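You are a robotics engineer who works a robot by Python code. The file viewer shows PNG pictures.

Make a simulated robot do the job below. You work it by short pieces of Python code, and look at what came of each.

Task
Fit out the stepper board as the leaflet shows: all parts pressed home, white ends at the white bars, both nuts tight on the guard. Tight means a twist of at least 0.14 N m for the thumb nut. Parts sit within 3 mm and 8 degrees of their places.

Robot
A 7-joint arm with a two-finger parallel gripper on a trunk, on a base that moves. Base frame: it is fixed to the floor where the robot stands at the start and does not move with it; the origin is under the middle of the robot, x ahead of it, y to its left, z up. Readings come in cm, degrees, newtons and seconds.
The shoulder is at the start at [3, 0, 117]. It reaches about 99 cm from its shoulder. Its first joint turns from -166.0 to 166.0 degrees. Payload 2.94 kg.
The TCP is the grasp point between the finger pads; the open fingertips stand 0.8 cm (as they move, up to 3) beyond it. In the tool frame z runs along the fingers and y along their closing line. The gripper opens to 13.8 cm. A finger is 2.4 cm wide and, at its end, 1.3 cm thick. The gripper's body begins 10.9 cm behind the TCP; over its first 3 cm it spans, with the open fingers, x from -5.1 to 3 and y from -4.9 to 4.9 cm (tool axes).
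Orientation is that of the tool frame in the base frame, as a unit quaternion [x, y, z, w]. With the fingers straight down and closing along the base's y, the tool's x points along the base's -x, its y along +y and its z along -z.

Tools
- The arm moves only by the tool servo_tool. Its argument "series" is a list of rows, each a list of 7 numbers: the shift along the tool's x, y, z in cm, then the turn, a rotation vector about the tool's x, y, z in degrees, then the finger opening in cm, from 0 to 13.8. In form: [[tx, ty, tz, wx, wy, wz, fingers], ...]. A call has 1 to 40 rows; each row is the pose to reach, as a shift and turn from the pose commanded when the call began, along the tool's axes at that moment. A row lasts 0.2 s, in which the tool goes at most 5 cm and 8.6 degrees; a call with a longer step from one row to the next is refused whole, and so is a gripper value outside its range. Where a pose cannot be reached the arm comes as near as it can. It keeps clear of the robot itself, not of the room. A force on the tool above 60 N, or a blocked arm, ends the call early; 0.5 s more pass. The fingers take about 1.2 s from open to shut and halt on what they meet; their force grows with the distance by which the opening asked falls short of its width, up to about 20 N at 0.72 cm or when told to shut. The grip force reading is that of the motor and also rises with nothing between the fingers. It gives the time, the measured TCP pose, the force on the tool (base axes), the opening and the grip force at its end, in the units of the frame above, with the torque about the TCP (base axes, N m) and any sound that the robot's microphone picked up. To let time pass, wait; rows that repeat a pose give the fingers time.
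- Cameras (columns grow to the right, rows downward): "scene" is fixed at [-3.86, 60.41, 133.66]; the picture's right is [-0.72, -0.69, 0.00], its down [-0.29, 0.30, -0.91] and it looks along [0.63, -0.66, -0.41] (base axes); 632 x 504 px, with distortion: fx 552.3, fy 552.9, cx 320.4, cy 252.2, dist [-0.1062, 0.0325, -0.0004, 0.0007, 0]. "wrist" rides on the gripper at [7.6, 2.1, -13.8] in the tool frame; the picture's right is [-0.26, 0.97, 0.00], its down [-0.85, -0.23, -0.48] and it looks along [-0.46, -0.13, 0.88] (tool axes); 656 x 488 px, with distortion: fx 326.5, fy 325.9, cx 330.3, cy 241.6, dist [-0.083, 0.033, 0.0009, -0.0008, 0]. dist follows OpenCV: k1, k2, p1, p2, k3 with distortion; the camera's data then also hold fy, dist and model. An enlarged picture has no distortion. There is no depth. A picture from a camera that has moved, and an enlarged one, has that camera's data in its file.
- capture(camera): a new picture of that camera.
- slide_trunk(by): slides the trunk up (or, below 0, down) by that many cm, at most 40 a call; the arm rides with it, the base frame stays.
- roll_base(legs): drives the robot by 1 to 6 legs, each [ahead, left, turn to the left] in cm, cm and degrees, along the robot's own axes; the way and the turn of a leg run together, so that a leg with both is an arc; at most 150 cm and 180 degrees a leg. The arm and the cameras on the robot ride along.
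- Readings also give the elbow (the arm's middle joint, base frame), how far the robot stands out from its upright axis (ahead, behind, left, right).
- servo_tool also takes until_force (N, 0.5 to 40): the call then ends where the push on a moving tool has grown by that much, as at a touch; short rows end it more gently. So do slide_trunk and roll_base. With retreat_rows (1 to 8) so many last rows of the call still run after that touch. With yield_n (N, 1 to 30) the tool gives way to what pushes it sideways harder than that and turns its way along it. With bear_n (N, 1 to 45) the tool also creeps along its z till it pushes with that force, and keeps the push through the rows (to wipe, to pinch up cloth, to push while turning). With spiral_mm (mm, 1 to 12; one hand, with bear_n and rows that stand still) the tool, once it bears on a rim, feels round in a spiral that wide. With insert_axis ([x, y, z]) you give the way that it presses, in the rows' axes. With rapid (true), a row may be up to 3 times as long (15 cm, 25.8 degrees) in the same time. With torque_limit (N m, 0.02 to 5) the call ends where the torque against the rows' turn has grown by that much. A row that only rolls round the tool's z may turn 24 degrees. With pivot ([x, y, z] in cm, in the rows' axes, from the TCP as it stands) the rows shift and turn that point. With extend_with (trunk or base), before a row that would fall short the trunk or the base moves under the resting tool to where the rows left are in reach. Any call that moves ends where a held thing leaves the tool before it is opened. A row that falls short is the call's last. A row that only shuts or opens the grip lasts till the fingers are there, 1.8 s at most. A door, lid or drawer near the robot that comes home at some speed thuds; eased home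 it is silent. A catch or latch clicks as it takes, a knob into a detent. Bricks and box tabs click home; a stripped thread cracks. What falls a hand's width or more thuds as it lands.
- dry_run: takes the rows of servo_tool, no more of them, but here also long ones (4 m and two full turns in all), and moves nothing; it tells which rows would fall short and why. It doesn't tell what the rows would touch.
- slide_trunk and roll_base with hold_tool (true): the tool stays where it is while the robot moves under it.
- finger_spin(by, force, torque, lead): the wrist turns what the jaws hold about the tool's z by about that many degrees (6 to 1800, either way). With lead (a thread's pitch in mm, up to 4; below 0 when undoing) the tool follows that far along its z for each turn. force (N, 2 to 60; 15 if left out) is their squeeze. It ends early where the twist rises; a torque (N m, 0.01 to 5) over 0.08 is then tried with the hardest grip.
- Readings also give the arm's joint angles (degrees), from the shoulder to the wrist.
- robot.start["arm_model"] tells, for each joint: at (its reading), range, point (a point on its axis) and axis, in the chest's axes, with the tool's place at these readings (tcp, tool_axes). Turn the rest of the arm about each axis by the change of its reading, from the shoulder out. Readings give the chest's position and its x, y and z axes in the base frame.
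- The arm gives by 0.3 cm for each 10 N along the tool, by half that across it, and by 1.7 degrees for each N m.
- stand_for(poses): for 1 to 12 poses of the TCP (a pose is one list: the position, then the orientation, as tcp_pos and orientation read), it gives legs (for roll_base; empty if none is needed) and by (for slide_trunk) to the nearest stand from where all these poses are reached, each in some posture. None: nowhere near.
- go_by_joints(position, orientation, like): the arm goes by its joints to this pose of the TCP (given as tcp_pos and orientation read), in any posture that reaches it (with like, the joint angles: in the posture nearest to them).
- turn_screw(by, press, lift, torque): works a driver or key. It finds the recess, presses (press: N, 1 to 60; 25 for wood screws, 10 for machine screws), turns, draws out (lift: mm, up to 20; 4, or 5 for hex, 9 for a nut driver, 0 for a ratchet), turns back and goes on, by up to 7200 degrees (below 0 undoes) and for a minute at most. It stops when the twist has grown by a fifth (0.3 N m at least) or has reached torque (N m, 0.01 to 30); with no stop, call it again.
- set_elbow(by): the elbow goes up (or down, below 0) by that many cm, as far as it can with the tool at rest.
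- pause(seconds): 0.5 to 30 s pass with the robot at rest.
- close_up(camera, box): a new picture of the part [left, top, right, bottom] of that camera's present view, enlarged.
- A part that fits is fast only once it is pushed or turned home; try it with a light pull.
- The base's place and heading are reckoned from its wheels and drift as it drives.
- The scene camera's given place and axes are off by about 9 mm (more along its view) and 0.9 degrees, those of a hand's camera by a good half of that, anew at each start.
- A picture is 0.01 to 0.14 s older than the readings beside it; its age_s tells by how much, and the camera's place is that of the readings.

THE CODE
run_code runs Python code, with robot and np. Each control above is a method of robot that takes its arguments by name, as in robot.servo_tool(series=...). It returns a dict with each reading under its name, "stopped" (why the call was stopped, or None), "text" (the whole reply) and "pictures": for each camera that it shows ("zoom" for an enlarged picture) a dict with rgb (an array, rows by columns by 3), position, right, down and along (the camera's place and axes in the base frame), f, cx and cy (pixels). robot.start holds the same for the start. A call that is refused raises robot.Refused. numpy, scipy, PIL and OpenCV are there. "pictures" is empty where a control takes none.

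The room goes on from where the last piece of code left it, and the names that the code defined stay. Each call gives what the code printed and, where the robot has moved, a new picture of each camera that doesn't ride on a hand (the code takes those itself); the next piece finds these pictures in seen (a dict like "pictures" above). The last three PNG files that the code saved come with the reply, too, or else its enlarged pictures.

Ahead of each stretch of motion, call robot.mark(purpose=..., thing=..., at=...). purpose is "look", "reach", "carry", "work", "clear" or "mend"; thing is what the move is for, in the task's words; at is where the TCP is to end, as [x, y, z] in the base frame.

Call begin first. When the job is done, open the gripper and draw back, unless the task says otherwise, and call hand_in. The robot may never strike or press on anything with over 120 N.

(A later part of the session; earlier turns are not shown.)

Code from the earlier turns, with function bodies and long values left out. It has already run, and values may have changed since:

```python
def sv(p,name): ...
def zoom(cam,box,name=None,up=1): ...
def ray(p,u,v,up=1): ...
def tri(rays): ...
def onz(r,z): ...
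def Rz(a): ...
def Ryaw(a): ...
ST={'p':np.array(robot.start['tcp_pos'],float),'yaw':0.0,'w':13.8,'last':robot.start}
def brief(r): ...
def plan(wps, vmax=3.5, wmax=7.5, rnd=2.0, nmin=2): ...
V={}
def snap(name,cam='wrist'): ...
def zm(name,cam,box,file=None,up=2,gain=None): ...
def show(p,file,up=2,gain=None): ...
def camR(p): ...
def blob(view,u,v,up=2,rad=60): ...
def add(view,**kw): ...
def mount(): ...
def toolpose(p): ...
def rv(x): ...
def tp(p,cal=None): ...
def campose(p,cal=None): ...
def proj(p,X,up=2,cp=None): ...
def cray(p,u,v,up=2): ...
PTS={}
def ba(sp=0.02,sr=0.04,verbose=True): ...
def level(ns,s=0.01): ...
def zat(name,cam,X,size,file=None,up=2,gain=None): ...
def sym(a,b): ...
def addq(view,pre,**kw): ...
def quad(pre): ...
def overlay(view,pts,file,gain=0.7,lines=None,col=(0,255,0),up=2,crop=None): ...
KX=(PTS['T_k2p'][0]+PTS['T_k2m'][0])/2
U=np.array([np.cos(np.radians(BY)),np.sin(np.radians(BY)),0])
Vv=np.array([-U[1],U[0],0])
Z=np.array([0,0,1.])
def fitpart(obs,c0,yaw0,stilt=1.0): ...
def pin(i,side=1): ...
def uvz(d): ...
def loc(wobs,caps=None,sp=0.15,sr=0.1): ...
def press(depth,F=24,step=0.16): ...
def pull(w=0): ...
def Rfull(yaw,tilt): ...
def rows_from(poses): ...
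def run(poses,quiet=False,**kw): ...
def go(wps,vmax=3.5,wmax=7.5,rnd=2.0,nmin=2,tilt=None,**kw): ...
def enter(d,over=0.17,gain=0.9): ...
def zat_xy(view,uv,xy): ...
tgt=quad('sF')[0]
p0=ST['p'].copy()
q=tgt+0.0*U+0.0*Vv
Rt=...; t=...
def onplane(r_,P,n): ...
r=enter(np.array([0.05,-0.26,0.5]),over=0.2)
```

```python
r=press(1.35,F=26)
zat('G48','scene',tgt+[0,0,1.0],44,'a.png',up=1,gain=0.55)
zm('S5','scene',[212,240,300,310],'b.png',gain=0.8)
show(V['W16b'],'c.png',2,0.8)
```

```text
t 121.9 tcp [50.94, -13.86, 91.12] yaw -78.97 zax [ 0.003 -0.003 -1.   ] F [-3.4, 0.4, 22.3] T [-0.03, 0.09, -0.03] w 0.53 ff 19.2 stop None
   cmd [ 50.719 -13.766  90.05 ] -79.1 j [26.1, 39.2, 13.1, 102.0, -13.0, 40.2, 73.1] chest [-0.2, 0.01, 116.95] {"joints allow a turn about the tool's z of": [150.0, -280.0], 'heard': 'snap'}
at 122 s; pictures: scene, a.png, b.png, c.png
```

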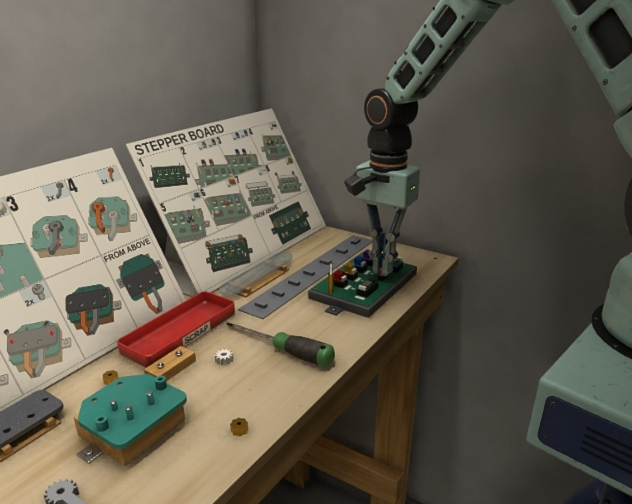

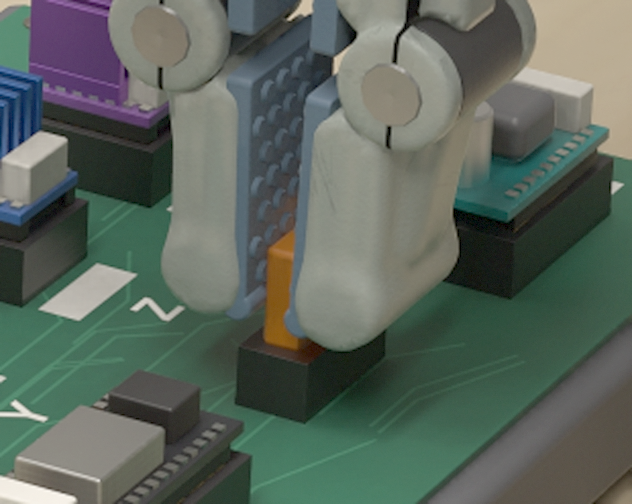

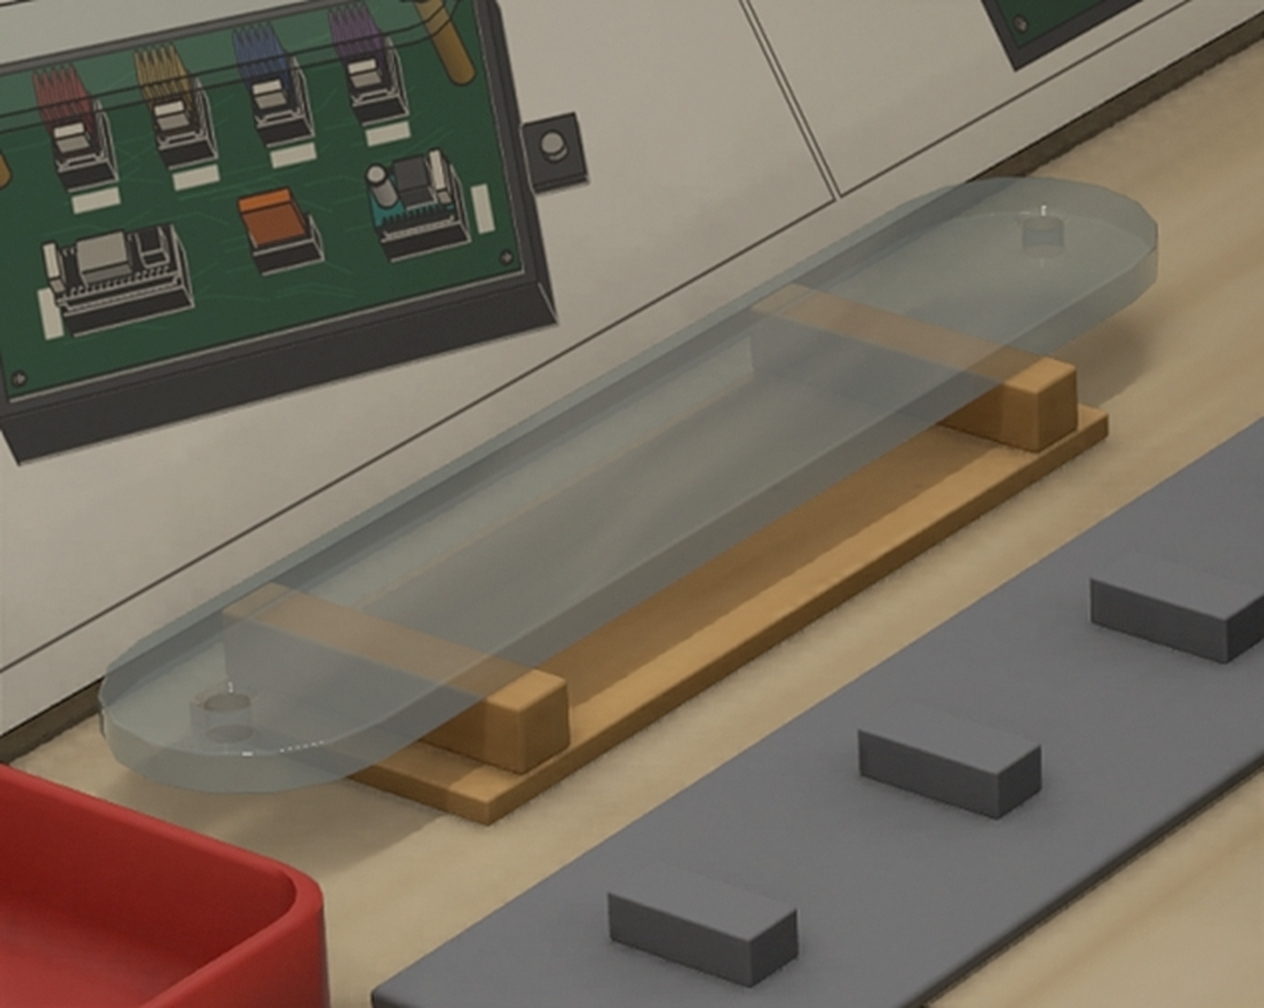

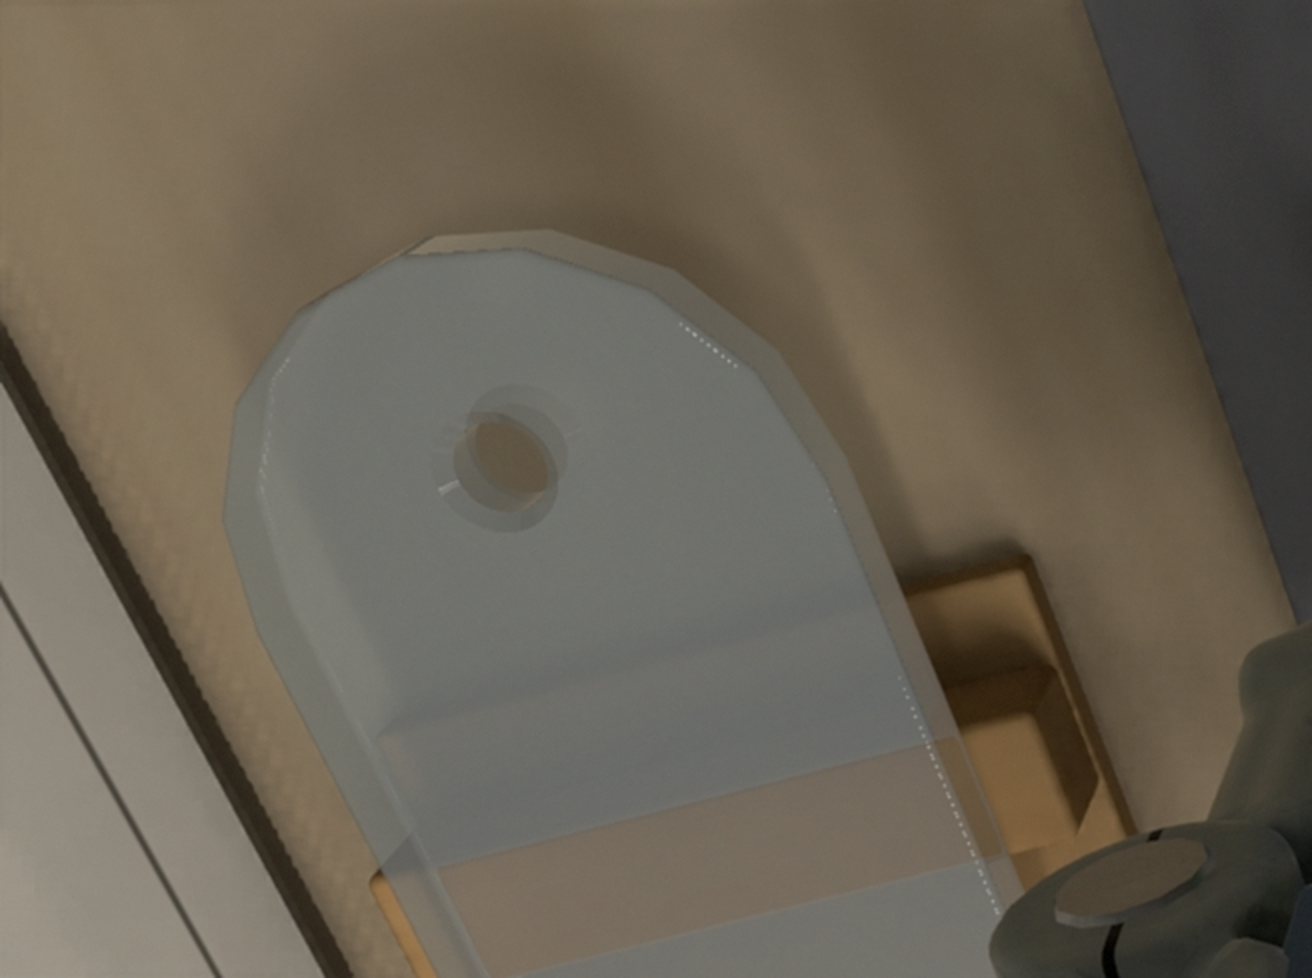

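```python
hA,e1=tri([cray('S5',1043,238),cray('W16b',509,457),cray('W5c',1003,750),cray('W13c',291,266)])
hX,e2=tri([cray('S5',227,718),cray('W2b',1122,208),cray('W1c',1038,386)])
gc=(hA+hX)/2; gd=hX-hA; gy=np.degrees(np.arctan2(gd[1],gd[0]))-90
print(hA,e1,hX,e2,gc,np.linalg.norm(gd),gy)
pd_=PTS['shX']-PTS['shA']; print(np.linalg.norm(pd_),np.degrees(np.arctan2(pd_[1],pd_[0]))-90,(PTS['shX']+PTS['shA'])/2)
gu=Rz(gy)@[1,0,0]
print('rail top',tri([cray('S5',1077,367),cray('W13c',672,428),cray('W5c',752,549)]),'base',tri([cray('S5',1109,414),cray('W16b',1023,560),cray('W5c',690,608)]))
for z in (86.7,86.8): print(z,[round((onz(cray(v,*uv),z)-gc)@gu,2) for v,uv in [('W5c',(881,20)),('W5c',(858,350)),('W16b',(900,680)),('W13c',(640,533)),('W2b',(961,298)),('W2b',(1016,670))]])
# leaflet
a=tri([cray('S5',836,199),cray('WF39',1080,591)]); b=tri([cray('SF0',126,143,1),cray('SF0',126,143,1)] + [cray('WF2',948,157)]) 
print('leaflet line',a,uvz(a[0]-gc))
print('bolt on leaflet',[ (lambda q:(uvz(q[0]-gc),q[1]))(tri(rs)) for rs in ([cray('S5',553,146),cray('WF2',1043,595),cray('WF22',62,141,1)],[cray('G2',22,205),cray('WF2',1221,408),cray('WF22',75,340,1)])])
print('leaflet edge',[uvz(onz(cray(v,*uv),85.4)-gc) for v,uv in [('WF2',(948,160)),('WF39',(900,602))]])
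```

```text
[71.534 -8.459 86.473] [0.044, 0.138, 0.052, 0.046] [68.269  8.395 86.474] [0.007, 0.012, 0.006] [69.901 -0.032 86.474] 17.167340062327327 10.964647982971982
17.17932970992939 10.8801956805776 [ 55.799 -11.908  90.35 ]
rail top (array([68.596, -6.388, 86.118]), [0.015, 0.017, 0.024]) base (array([68.727, -7.05 , 85.14 ]), [0.045, 0.086, 0.042])
86.7 [np.float64(-1.97), np.float64(-1.96), np.float64(-1.81), np.float64(-1.94), np.float64(-1.92), np.float64(-2.03)]
86.8 [np.float64(-2.03), np.float64(-2.02), np.float64(-1.84), np.float64(-2.02), np.float64(-1.94), np.float64(-2.04)]
leaflet line (array([75.449, -8.039, 85.979]), [0.02, 0.02]) [ 3.934 -8.911 -0.495]
bolt on leaflet [(array([ 5.193, -4.186,  1.807]), [0.043, 0.062, 0.098]), (array([7.665, 4.998, 6.066]), [0.065, 0.081, 0.135])]
leaflet edge [array([ 3.609, 11.913, -1.074]), array([  3.246, -15.177,  -1.074])]
at 122 s; pictures: none, as the robot has not moved
```

```python
p=ST['p'].copy()
r=run([(p+0.6*Z,-79.1,0)]+[(p+1.02*Z,-79.1,0)]*3)
assert r['mean force'][2]>-4.5
p=ST['p'].copy()
robot.mark(purpose='clear',thing='fuse',at=[p[0],p[1],94])
r=run([(p+0.02*Z,-79.1,1.7)],quiet=True)
robot.mark(purpose='reach',thing='guard',at=[gc[0],gc[1],89.2])
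q=gc+[-0.1,0.08,0]
r=go([((p[0],p[1],94.8),-79.1,2.2),((q[0],q[1],94.8),-79.05,4.8),((q[0],q[1],90.5),-79.05,4.8)],vmax=3.2,rnd=1.8)
snap('WF49'); print(toolpose(V['WF49'])[0],r['elbow'])
zat('G49','scene',gc+[0,0,2.0],95,'a.png',gain=0.7)
zm('W49a','wrist',[200,40,460,233],'b.png',gain=0.8)
zat('G49c','scene',quad('sF')[0]+[2,1,0.5],90,'c.png',up=2,gain=0.55)
```

```text
t 122.8 tcp [50.94, -13.88, 91.14] yaw -78.80 zax [-0.003  0.003 -1.   ] F [1.5, 1.5, 0.1] T [0.03, -0.09, -0.02] w 0.53 ff 18.8 stop None
   cmd [ 50.719 -13.766  91.07 ] -79.1 j [26.4, 38.9, 13.3, 102.3, -12.7, 40.2, 72.7] chest [-0.0, -0.03, 116.86] {'mean force': [1.12, 1.3, 0.18], "joints allow a turn about the tool's z of": [160.0, -280.0]}
t 126.3 tcp [69.79, -0.07, 90.54] yaw -79.04 zax [ 0.002 -0.001 -1.   ] F [-0.2, -0.2, 0.8] T [-0.02, -0.01, -0.02] w 4.79 ff 0.0 stop None
   cmd [69.801  0.048 90.5  ] -79.05 j [5.5, 64.4, 12.6, 51.7, -12.7, 65.0, 84.6] chest [0.16, -0.05, 116.99] {"joints allow a turn about the tool's z of": [100.0, -270.0]}
[69.777 -0.148 90.514] [37.0, -2.59, 129.67]
at 126 s; pictures: scene, a.png, b.png, c.png
```

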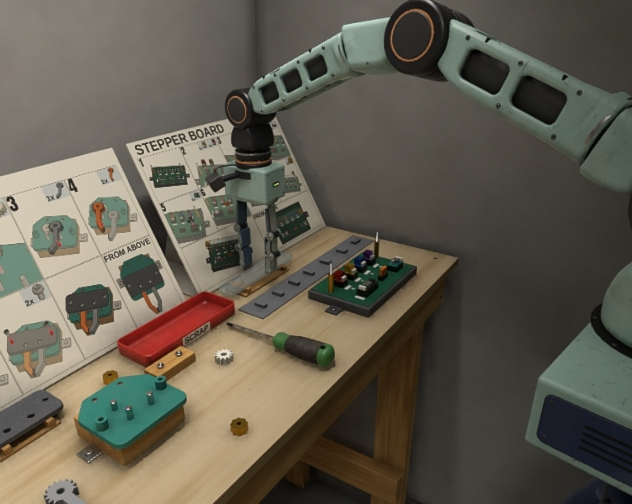

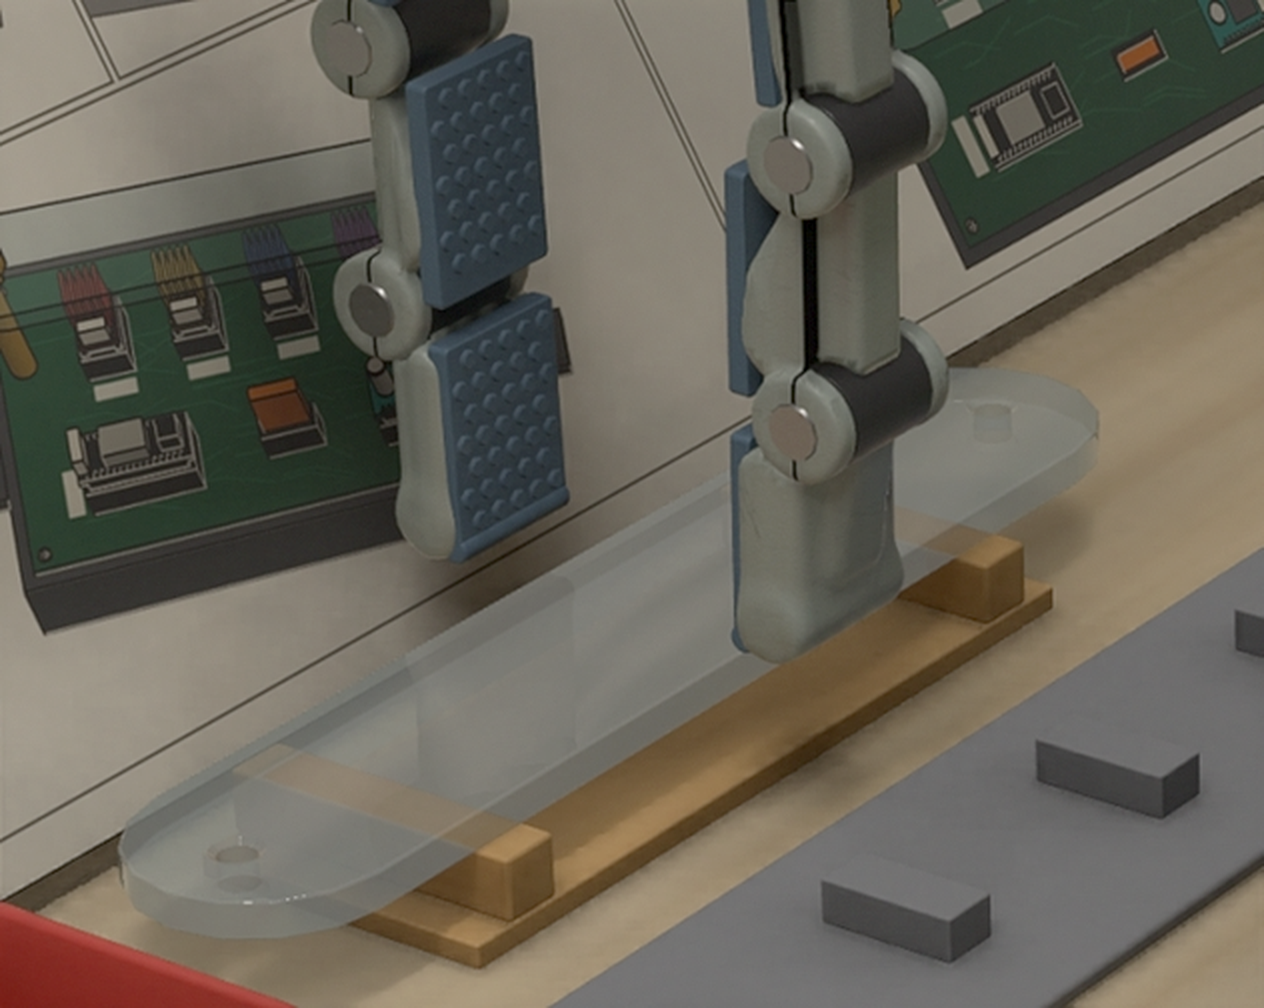

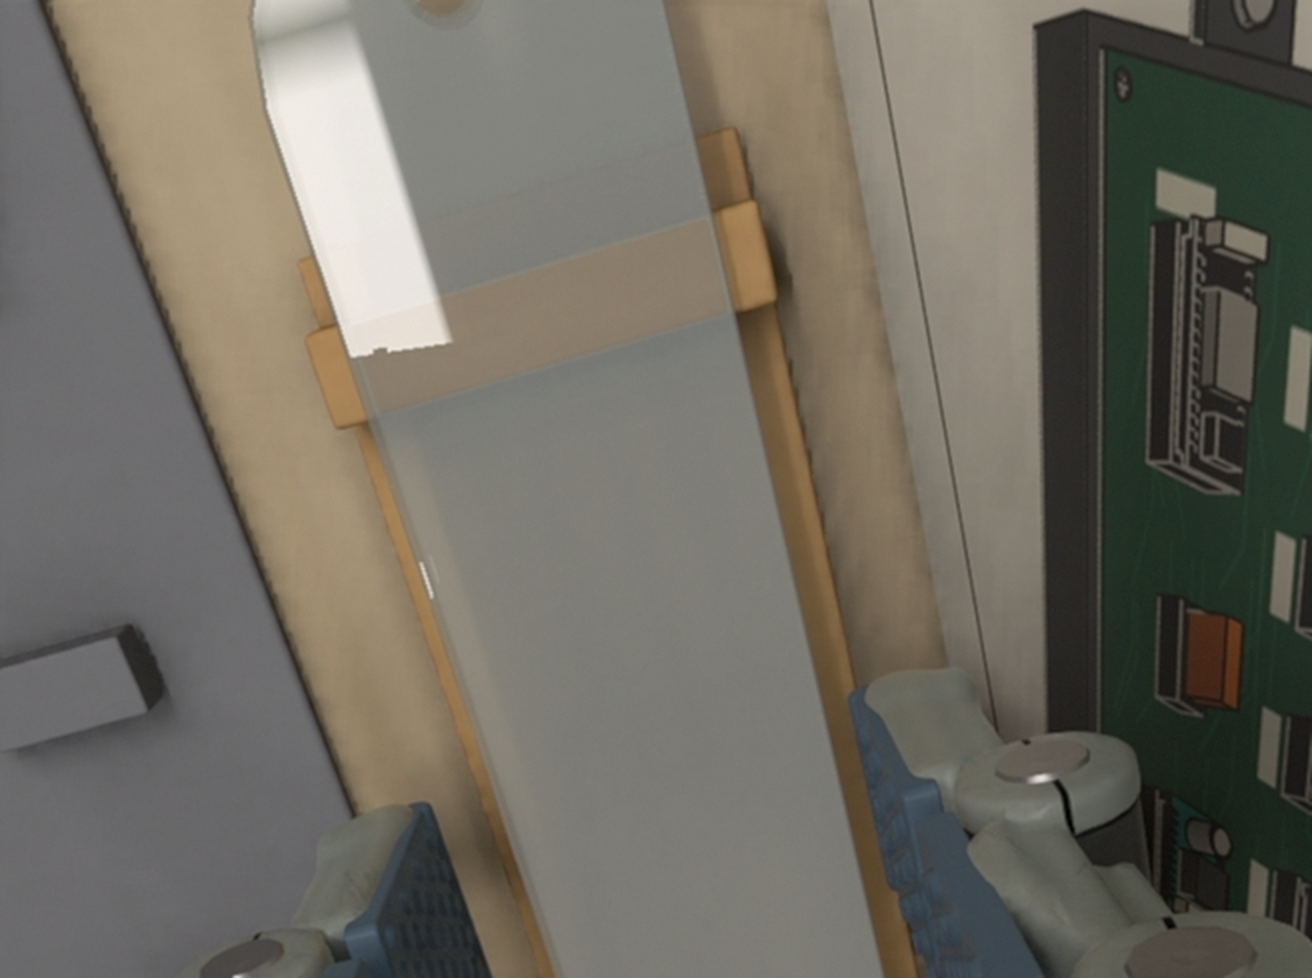

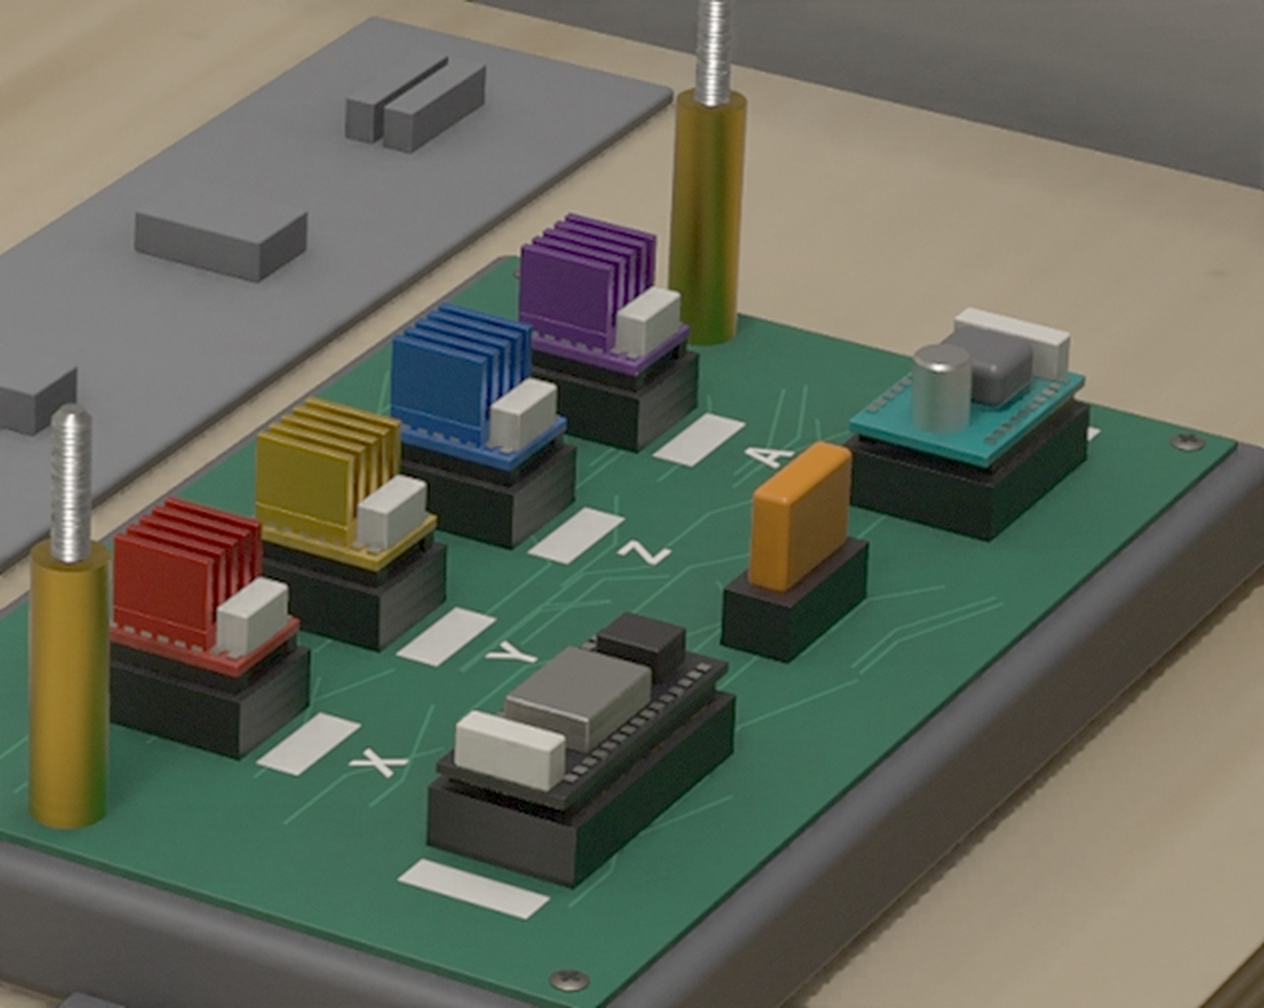

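```python
t,Rt=tp(V['WF49'])
ub=[(onz(cray('W49a',*uv),86.8)-t)@gu for uv in [(695,135),(881,965)]]; uf=[(onz(cray('W49a',*uv),86.8)-t)@gu for uv in [(427,580),(350,355)]]
print(ub,uf,t)
kp=tri([cray('W49a',1042,758),cray('G49',369,309)]); km=tri([cray('W49a',266,960),cray('G49',792,432)]); print(kp,km, (kp[0]+km[0])/2-KX*Vv)
du=(np.mean(ub)+np.mean(uf))/2; print(du,uvz(gc-t))
assert abs(du)<0.3
ST['p']=t+[0,0.06,0]
p=ST['p']+(du-0.05)*gu+((gc-ST['p'])@Vv)*Vv; p[2]=89.2
r=run(plan([(p+0.8*Z,-79.05,4.8),(p,-79.05,4.8)],vmax=0.55,rnd=0.2,nmin=3)+[(p,-79.05,4.8)])
assert np.linalg.norm(r['wrist_force'])<3
r=run([(p+0.04*gu,-79.05,0)]*3)
snap('WF50')
zat('G50','scene',gc+[0,0,2.0],95,'a.png',up=1,gain=0.7)
show(V['WF50'],'b.png',1)
```

```text
[np.float64(2.1322646189909666), np.float64(2.1156129797598258)] [np.float64(-1.7851022097745357), np.float64(-1.799469665503976)] [69.777 -0.148 90.514]
(array([73.194,  1.92 , 91.143]), [0.023, 0.023]) (array([65.964,  0.356, 90.982]), [0.059, 0.059]) [69.836 -0.199 91.063]
0.16582643086807014 [ 0.144  0.091 -4.041]
t 127.7 tcp [70.29, -0.01, 89.19] yaw -79.04 zax [ 0.002 -0.001 -1.   ] F [-0.4, -0.8, -0.1] T [-0.02, 0.01, 0.05] w 4.79 ff 0.0 stop None
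   cmd [69.885 -0.035 89.2  ] -79.05 j [5.1, 66.1, 12.4, 50.3, -12.7, 64.6, 84.6] chest [0.17, -0.05, 116.99] {"joints allow a turn about the tool's z of": [100.0, -270.0]}
t 128.9 tcp [70.28, -0.02, 89.2] yaw -79.04 zax [ 0.002 -0.001 -1.   ] F [0.1, -0.2, 0.2] T [0.02, 0.03, -0.02] w 4.0 ff 19.4 stop None
   cmd [69.924 -0.027 89.2  ] -79.05 j [5.1, 66.1, 12.4, 50.4, -12.7, 64.6, 84.6] chest [0.17, -0.05, 116.99] {'mean force': [0.12, 0.35, -0.01], "joints allow a turn about the tool's z of": [100.0, -270.0]}
at 129 s; pictures: scene, a.png, b.png
```

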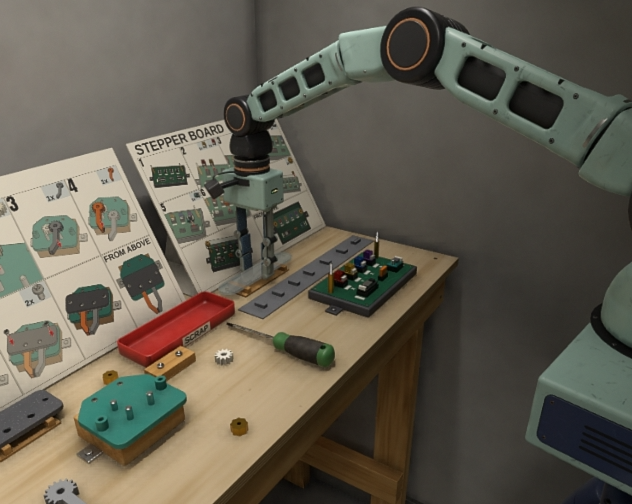

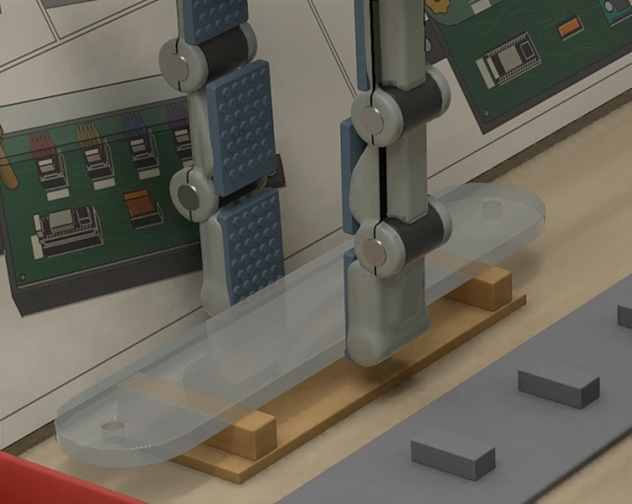

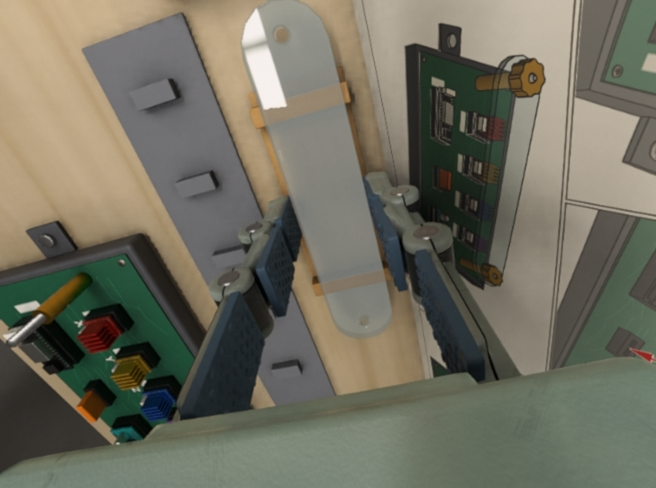

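```python
tgt=(PTS['shX']+PTS['shA'])/2
robot.mark(purpose='carry',thing='guard',at=[tgt[0],tgt[1],93.45])
p0=ST['p'].copy(); q=tgt.copy()
r=go([((p0[0],p0[1],92.5),-79.05,0),((p0[0]-3,p0[1]-2.5,97.8),-79.05,0),((q[0],q[1],97.8),-79.12,0),((q[0],q[1],95.95),-79.12,0)],vmax=3,rnd=1.8)
snap('WF51'); print(toolpose(V['WF51'])[0])
zat('G51','scene',tgt+[0,0.5,3.0],90,'a.png',gain=0.7)
zat('W51a','wrist',PTS['postX'],130,'b.png',gain=0.7)
zat('W51b','wrist',PTS['postA'],110,'c.png',gain=0.7)
```

```text
t 131.6 tcp [56.01, -11.88, 96.07] yaw -79.04 zax [-0.001 -0.002 -1.   ] F [-0.2, -0.2, -0.1] T [-0.02, -0.02, 0.0] w 4.0 ff 19.5 stop None
   cmd [ 55.799 -11.908  95.95 ] -79.12 j [22.2, 39.4, 13.6, 91.0, -11.2, 51.0, 74.6] chest [-0.04, 0.04, 116.87] {"joints allow a turn about the tool's z of": [140.0, -280.0]}
[ 55.856 -12.006  95.938]
at 132 s; pictures: scene, a.png, b.png, c.png
```

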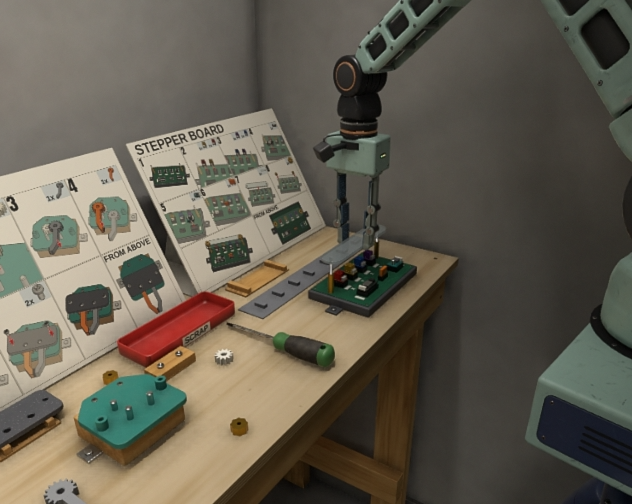

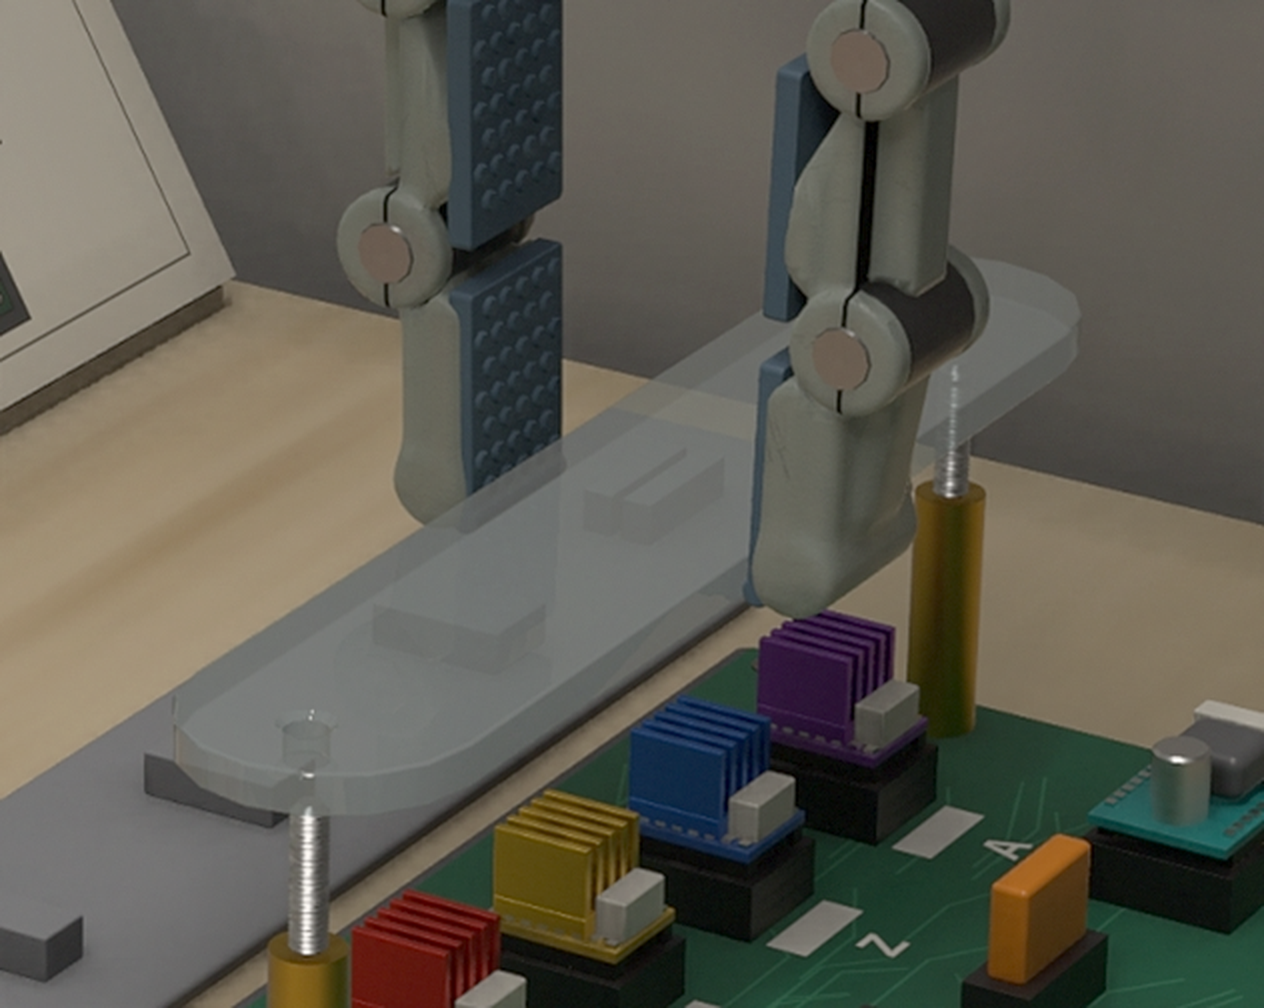

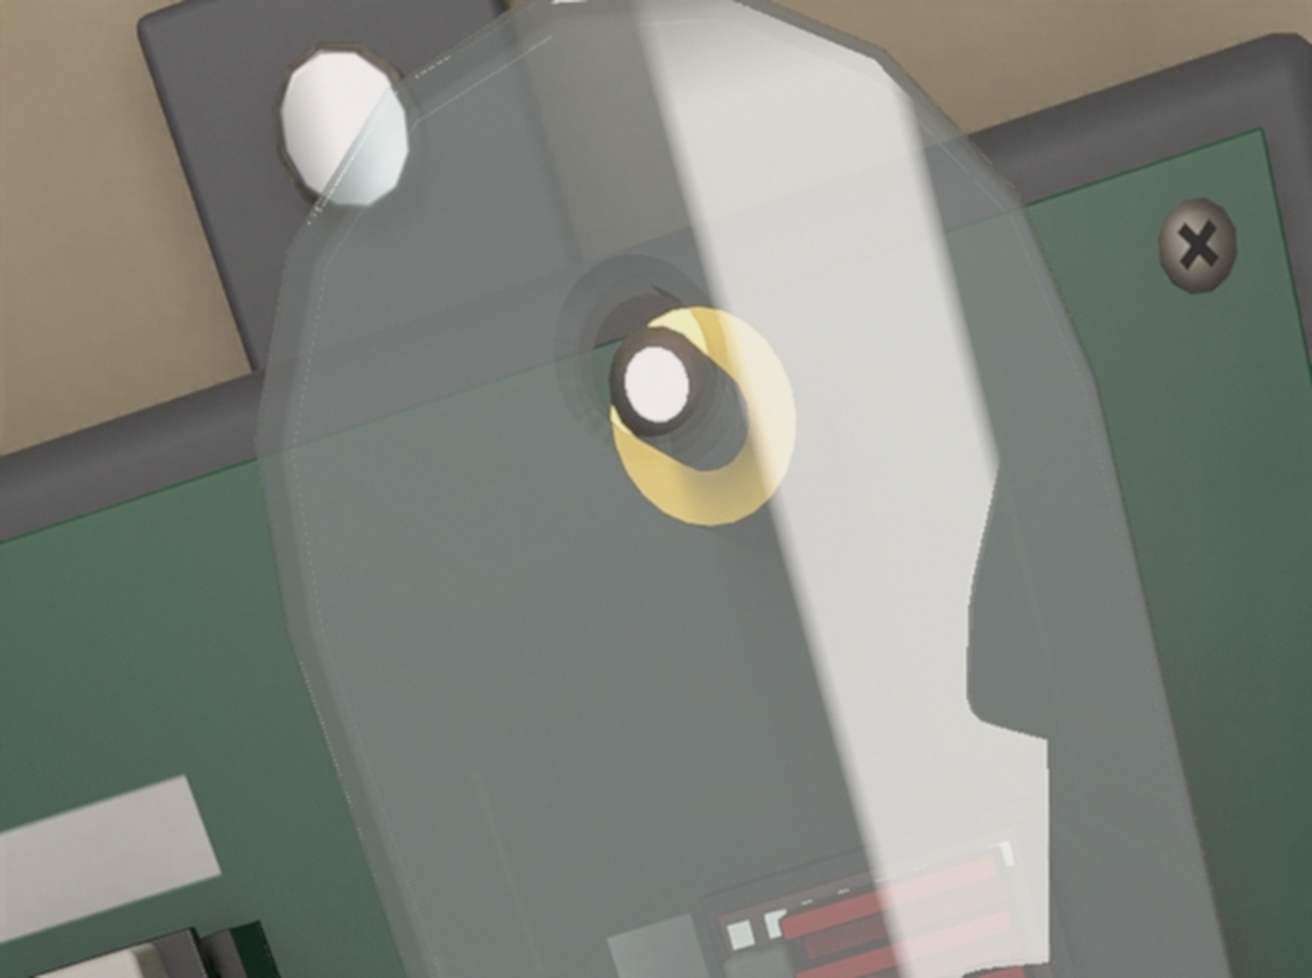

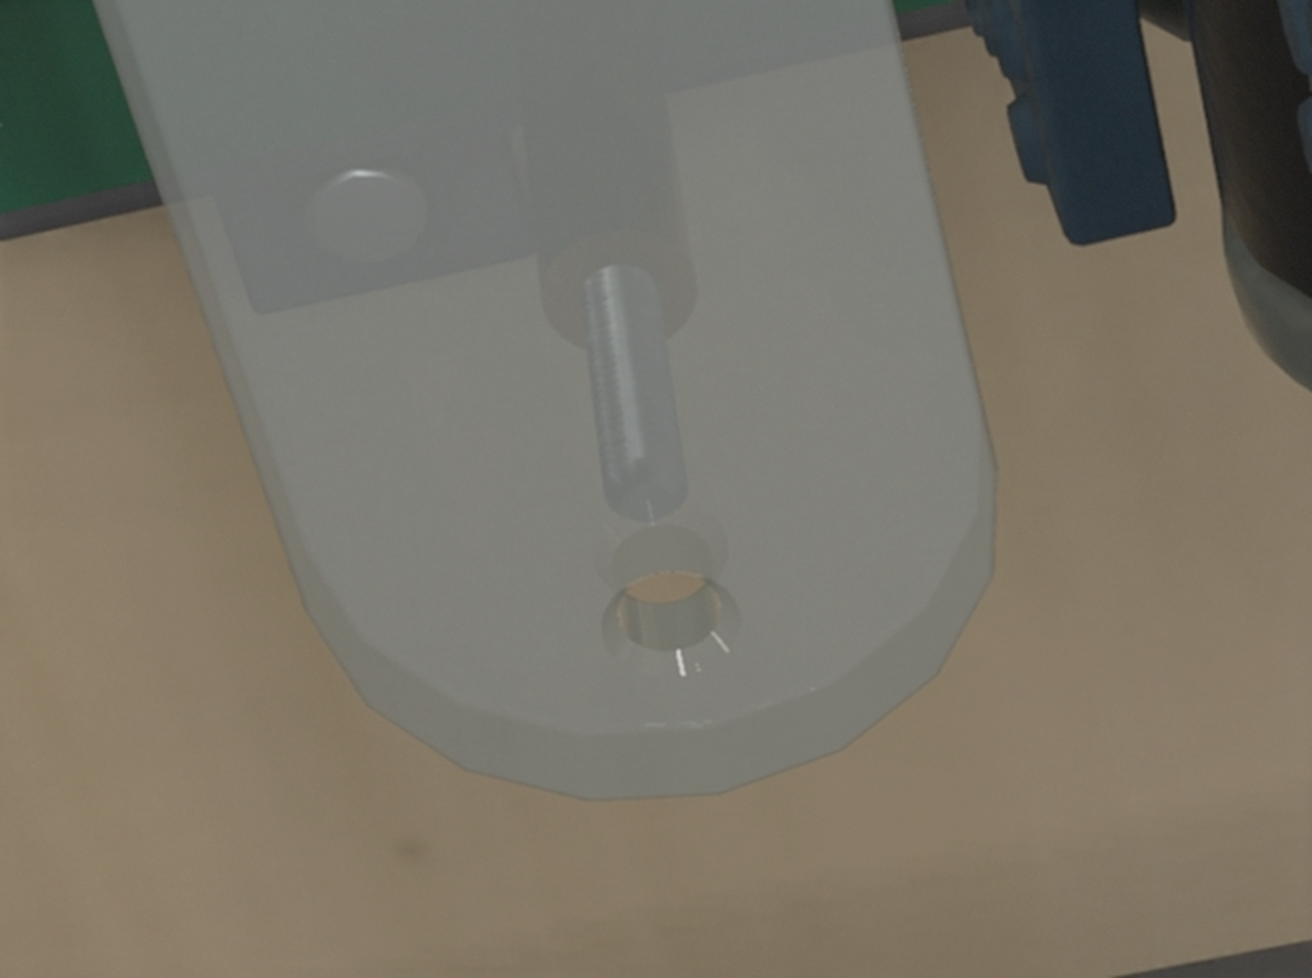

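```python
t,Rt=loc([('W51a','postX',657,385),('W51a','shX',703,416),('W51a','Xback',1198,244),('W51b','shA',619,290),('W51b','postA',648,499),('W51b','boltA',370,218)],[('G51',1,385,252),('G51',-1,840,359)])
h1,e=tri([cray('W51a',650,361),cray('G51',306,740)]); print(e,uvz(h1-PTS['postX']))
o,d_=cray('W51b',665,587); ss=np.linspace(15,30,15001); P=o+ss[:,None]*d_; k=np.argmin(np.abs(np.linalg.norm(P-h1,axis=1)-17.175)); h2=P[k]; print(uvz(h2-PTS['postA']),h1,h2)
```

```text
corr [ 0.018  0.092 -0.027 -0.017 -0.089 -0.022] cap y,z [ 3.353 -0.579] res [-0. -1.  1.  1.  0. -1.  1.  2.  1. -3. -1.  2. -2.  1. -2. -1.]
true tcp [ 55.874 -11.914  95.911] tip [ 55.872 -11.923  92.86 ] yaw -79.13 zax [-0.001 -0.003 -1.   ] cmd-true [-0.075  0.006  0.039]
[0.011, 0.011] [0.071 0.002 0.813]
[0.025 0.012 0.801] [54.248 -3.457 93.164] [ 57.449 -20.331  93.093]
at 132 s; pictures: none, as the robot has not moved
```

```python
p=ST['p']-0.045*U
ds=[0.1,0.3,0.5,0.7,0.95,1.3,1.7,2.05,2.3,2.45,2.53,2.53,2.53]
r=run([(p-d_*Z,-79.05,0) for d_ in ds],until_force=8)
snap('WF52'); print(toolpose(V['WF52'])[0])
zat('G52','scene',tgt+[0,0.5,1.5],90,'a.png',gain=0.7)
zm('N1','scene',[215,407,263,445],'b.png',up=1,gain=0.7); zm('N2','scene',[75,352,155,416],'c.png',up=2,gain=0.7)
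```

```text
t 134.3 tcp [55.92, -11.81, 93.52] yaw -79.04 zax [ 0.002 -0.001 -1.   ] F [1.0, -2.0, 0.2] T [-0.01, -0.03, 0.01] w 4.0 ff 20.6 stop None
   cmd [ 55.755 -11.916  93.42 ] -79.05 j [21.6, 41.5, 12.8, 91.8, -11.6, 47.9, 75.0] chest [-0.04, 0.02, 116.87] {'mean force': [0.13, -1.92, 0.42], "joints allow a turn about the tool's z of": [140.0, -280.0]}
[ 55.724 -11.821  93.544]
at 134 s; pictures: scene, a.png, b.png, c.png
```

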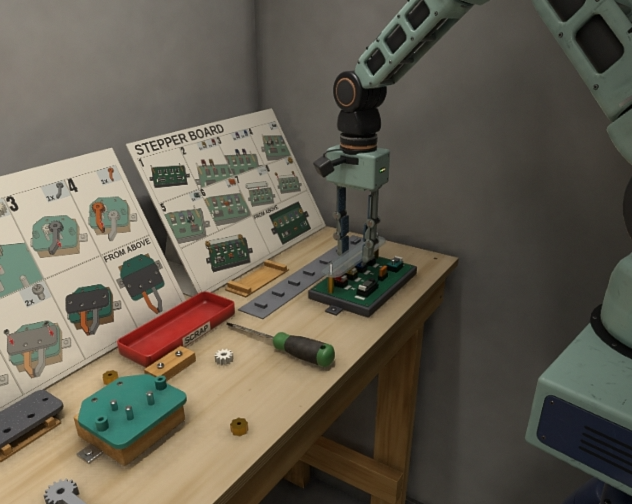

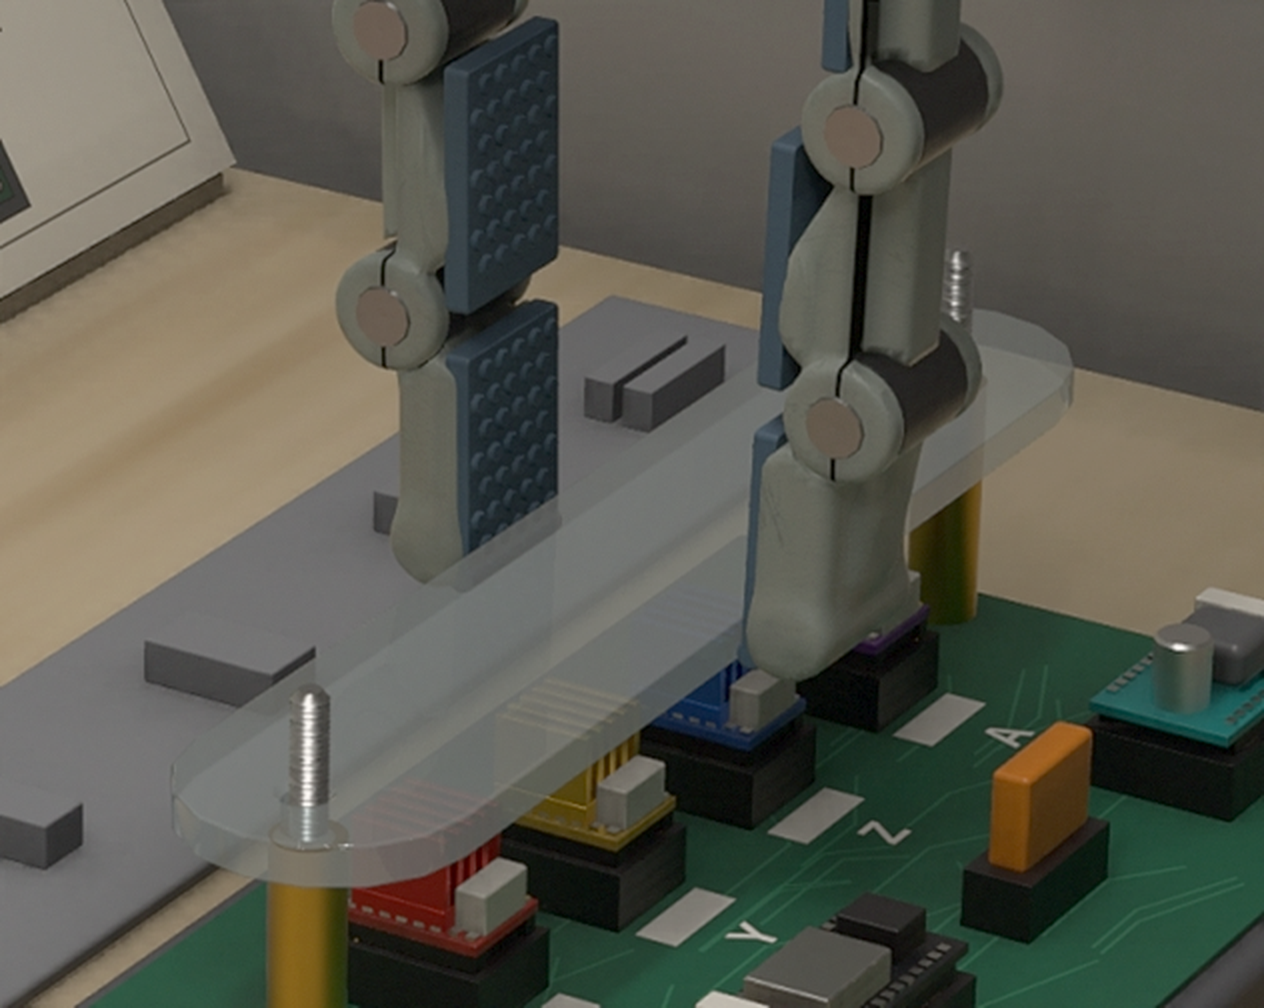

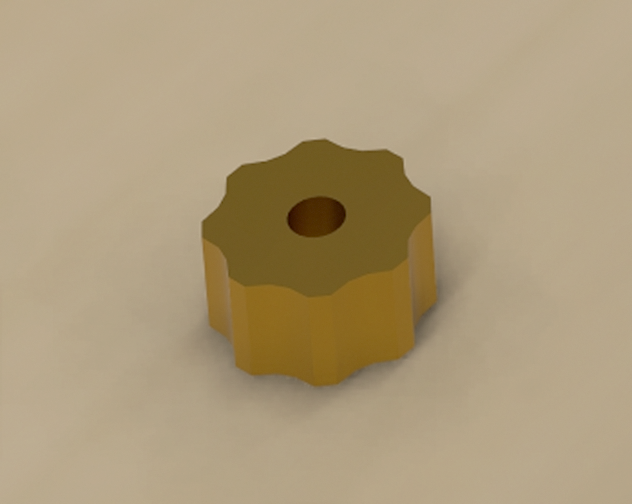

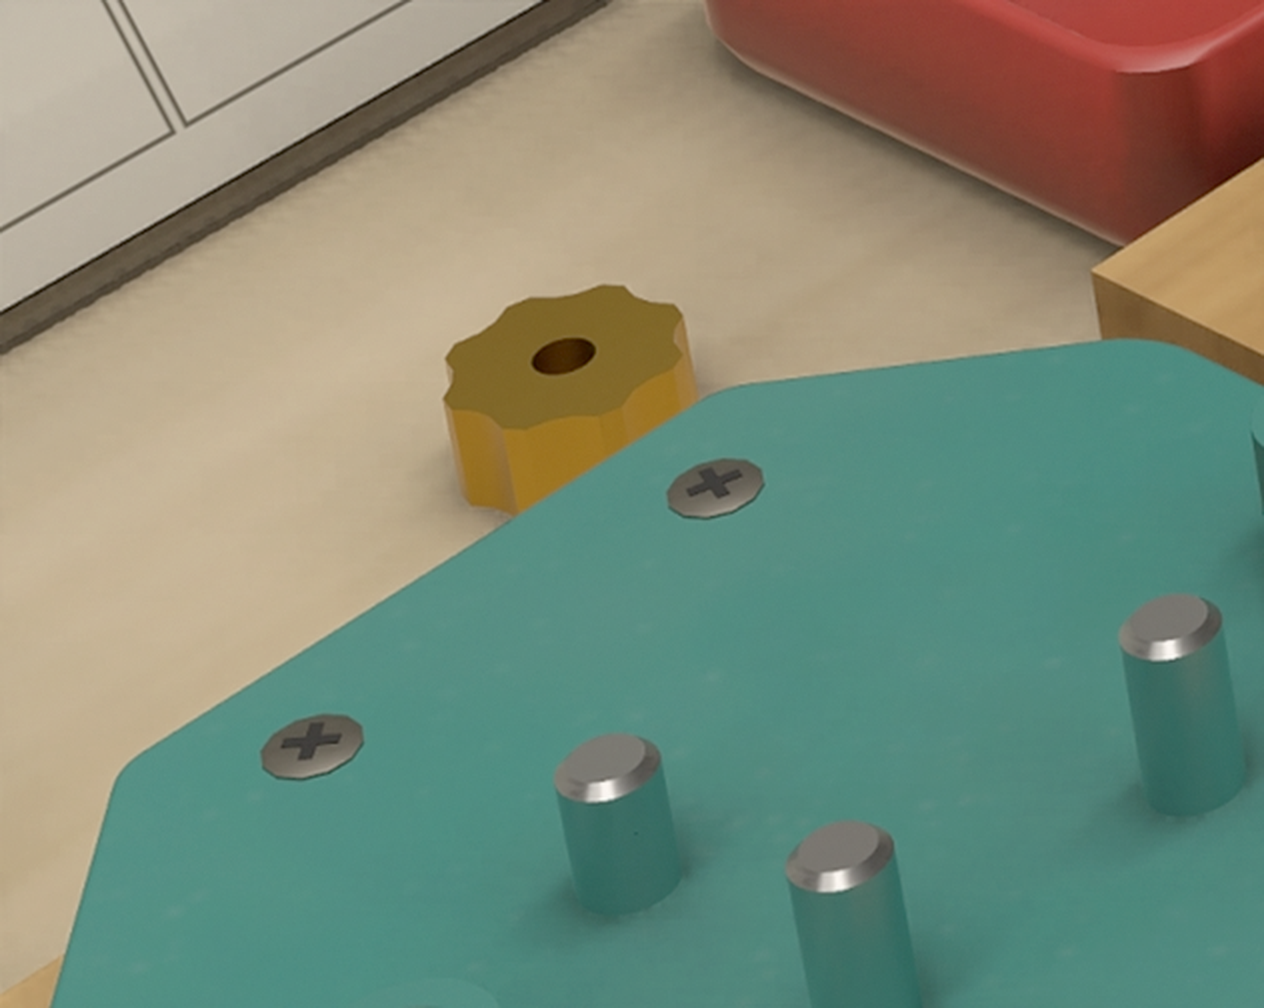

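```python
zb=84.8
b=onz(cray('N1',325,385,1),zb); o,d_=cray('N1',319,296,1); s=((b[:2]-o[:2])@d_[:2])/(d_[:2]@d_[:2]); zt=(o+s*d_)[2]; print('nut top',zt)
def nutfit(view,cuv,lobes,up,z):
    c_=onz(cray(view,*cuv,up),z); L=np.array([onz(cray(view,*uv,up),z) for uv in lobes]); m=L.mean(0); D=L-m
    a=np.degrees(np.angle(np.exp(8j*np.arctan2(D[:,1],D[:,0])).mean())/8)
    print('hole',c_,'mean',m,'R',np.linalg.norm(D,axis=1),'lobe angle',round(a,1)); return c_,a
n1,a1=nutfit('N1',(316.5,217),[(314,140),(394,154),(431,205),(402,265),(319,296),(237,282),(202,229),(234,171)],1,86.0)
n2,a2=nutfit('N2',(563,356),[(610,285),(677,311),(677,357),(612,409),(518,429),(448,405),(450,352),(517,302)],2,86.0)
print('leaflet foot',uvz(onz(cray('N2',300,170),zb)-n2),'tray',uvz(onz(cray('N2',900,150),zb)-n2),'block',uvz(onz(cray('N2',1093,271),86.3)-n2))
for z in (88.0,88.5,89): print('teal',z,uvz(onz(cray('N2',720,392),z)-n2),uvz(onz(cray('N2',125,767),z)-n2))
bb=onz(cray('S2',324,943),zb); print(bb, zat_xy('S2',(314,845),bb))
print(robot.dry_run(series=rows_from([((55.8,-11.9,97),-79,3),((n1[0],n1[1],97),-79,3),((n1[0],n1[1],88),-79,3),((54,-3.5,97),0,3),((n2[0],n2[1],97),0,3),((n2[0],n2[1],88),0,3),((n2[0],n2[1],88),-79,3)]))['text'])
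```

```text
nut top 85.89359836225105
hole [40.029 28.557 86.   ] mean [40.026 28.557 86.   ] R [1.096 1.088 1.093 1.114 1.087 1.093 1.092 1.098] lobe angle 7.8
hole [60.752 35.183 86.   ] mean [60.749 35.176 86.   ] R [1.085 1.068 1.059 1.076 1.093 1.095 1.082 1.098] lobe angle -4.0
leaflet foot [ 6.176 -1.447 -1.2  ] tray [ 1.477 -4.895 -1.2  ] block [-3.46  -3.317  0.3  ]
teal 88.0 [-4.093  1.128  2.   ] [-4.092  7.109  2.   ]
teal 88.5 [-4.698  1.519  2.5  ] [-4.697  7.435  2.5  ]
teal 89 [-5.304  1.911  3.   ] [-5.303  7.76   3.   ]
[44.916 41.762 84.8  ] (np.float64(87.372), -0.169)
every row is in reach
at 134 s; pictures: scene
```

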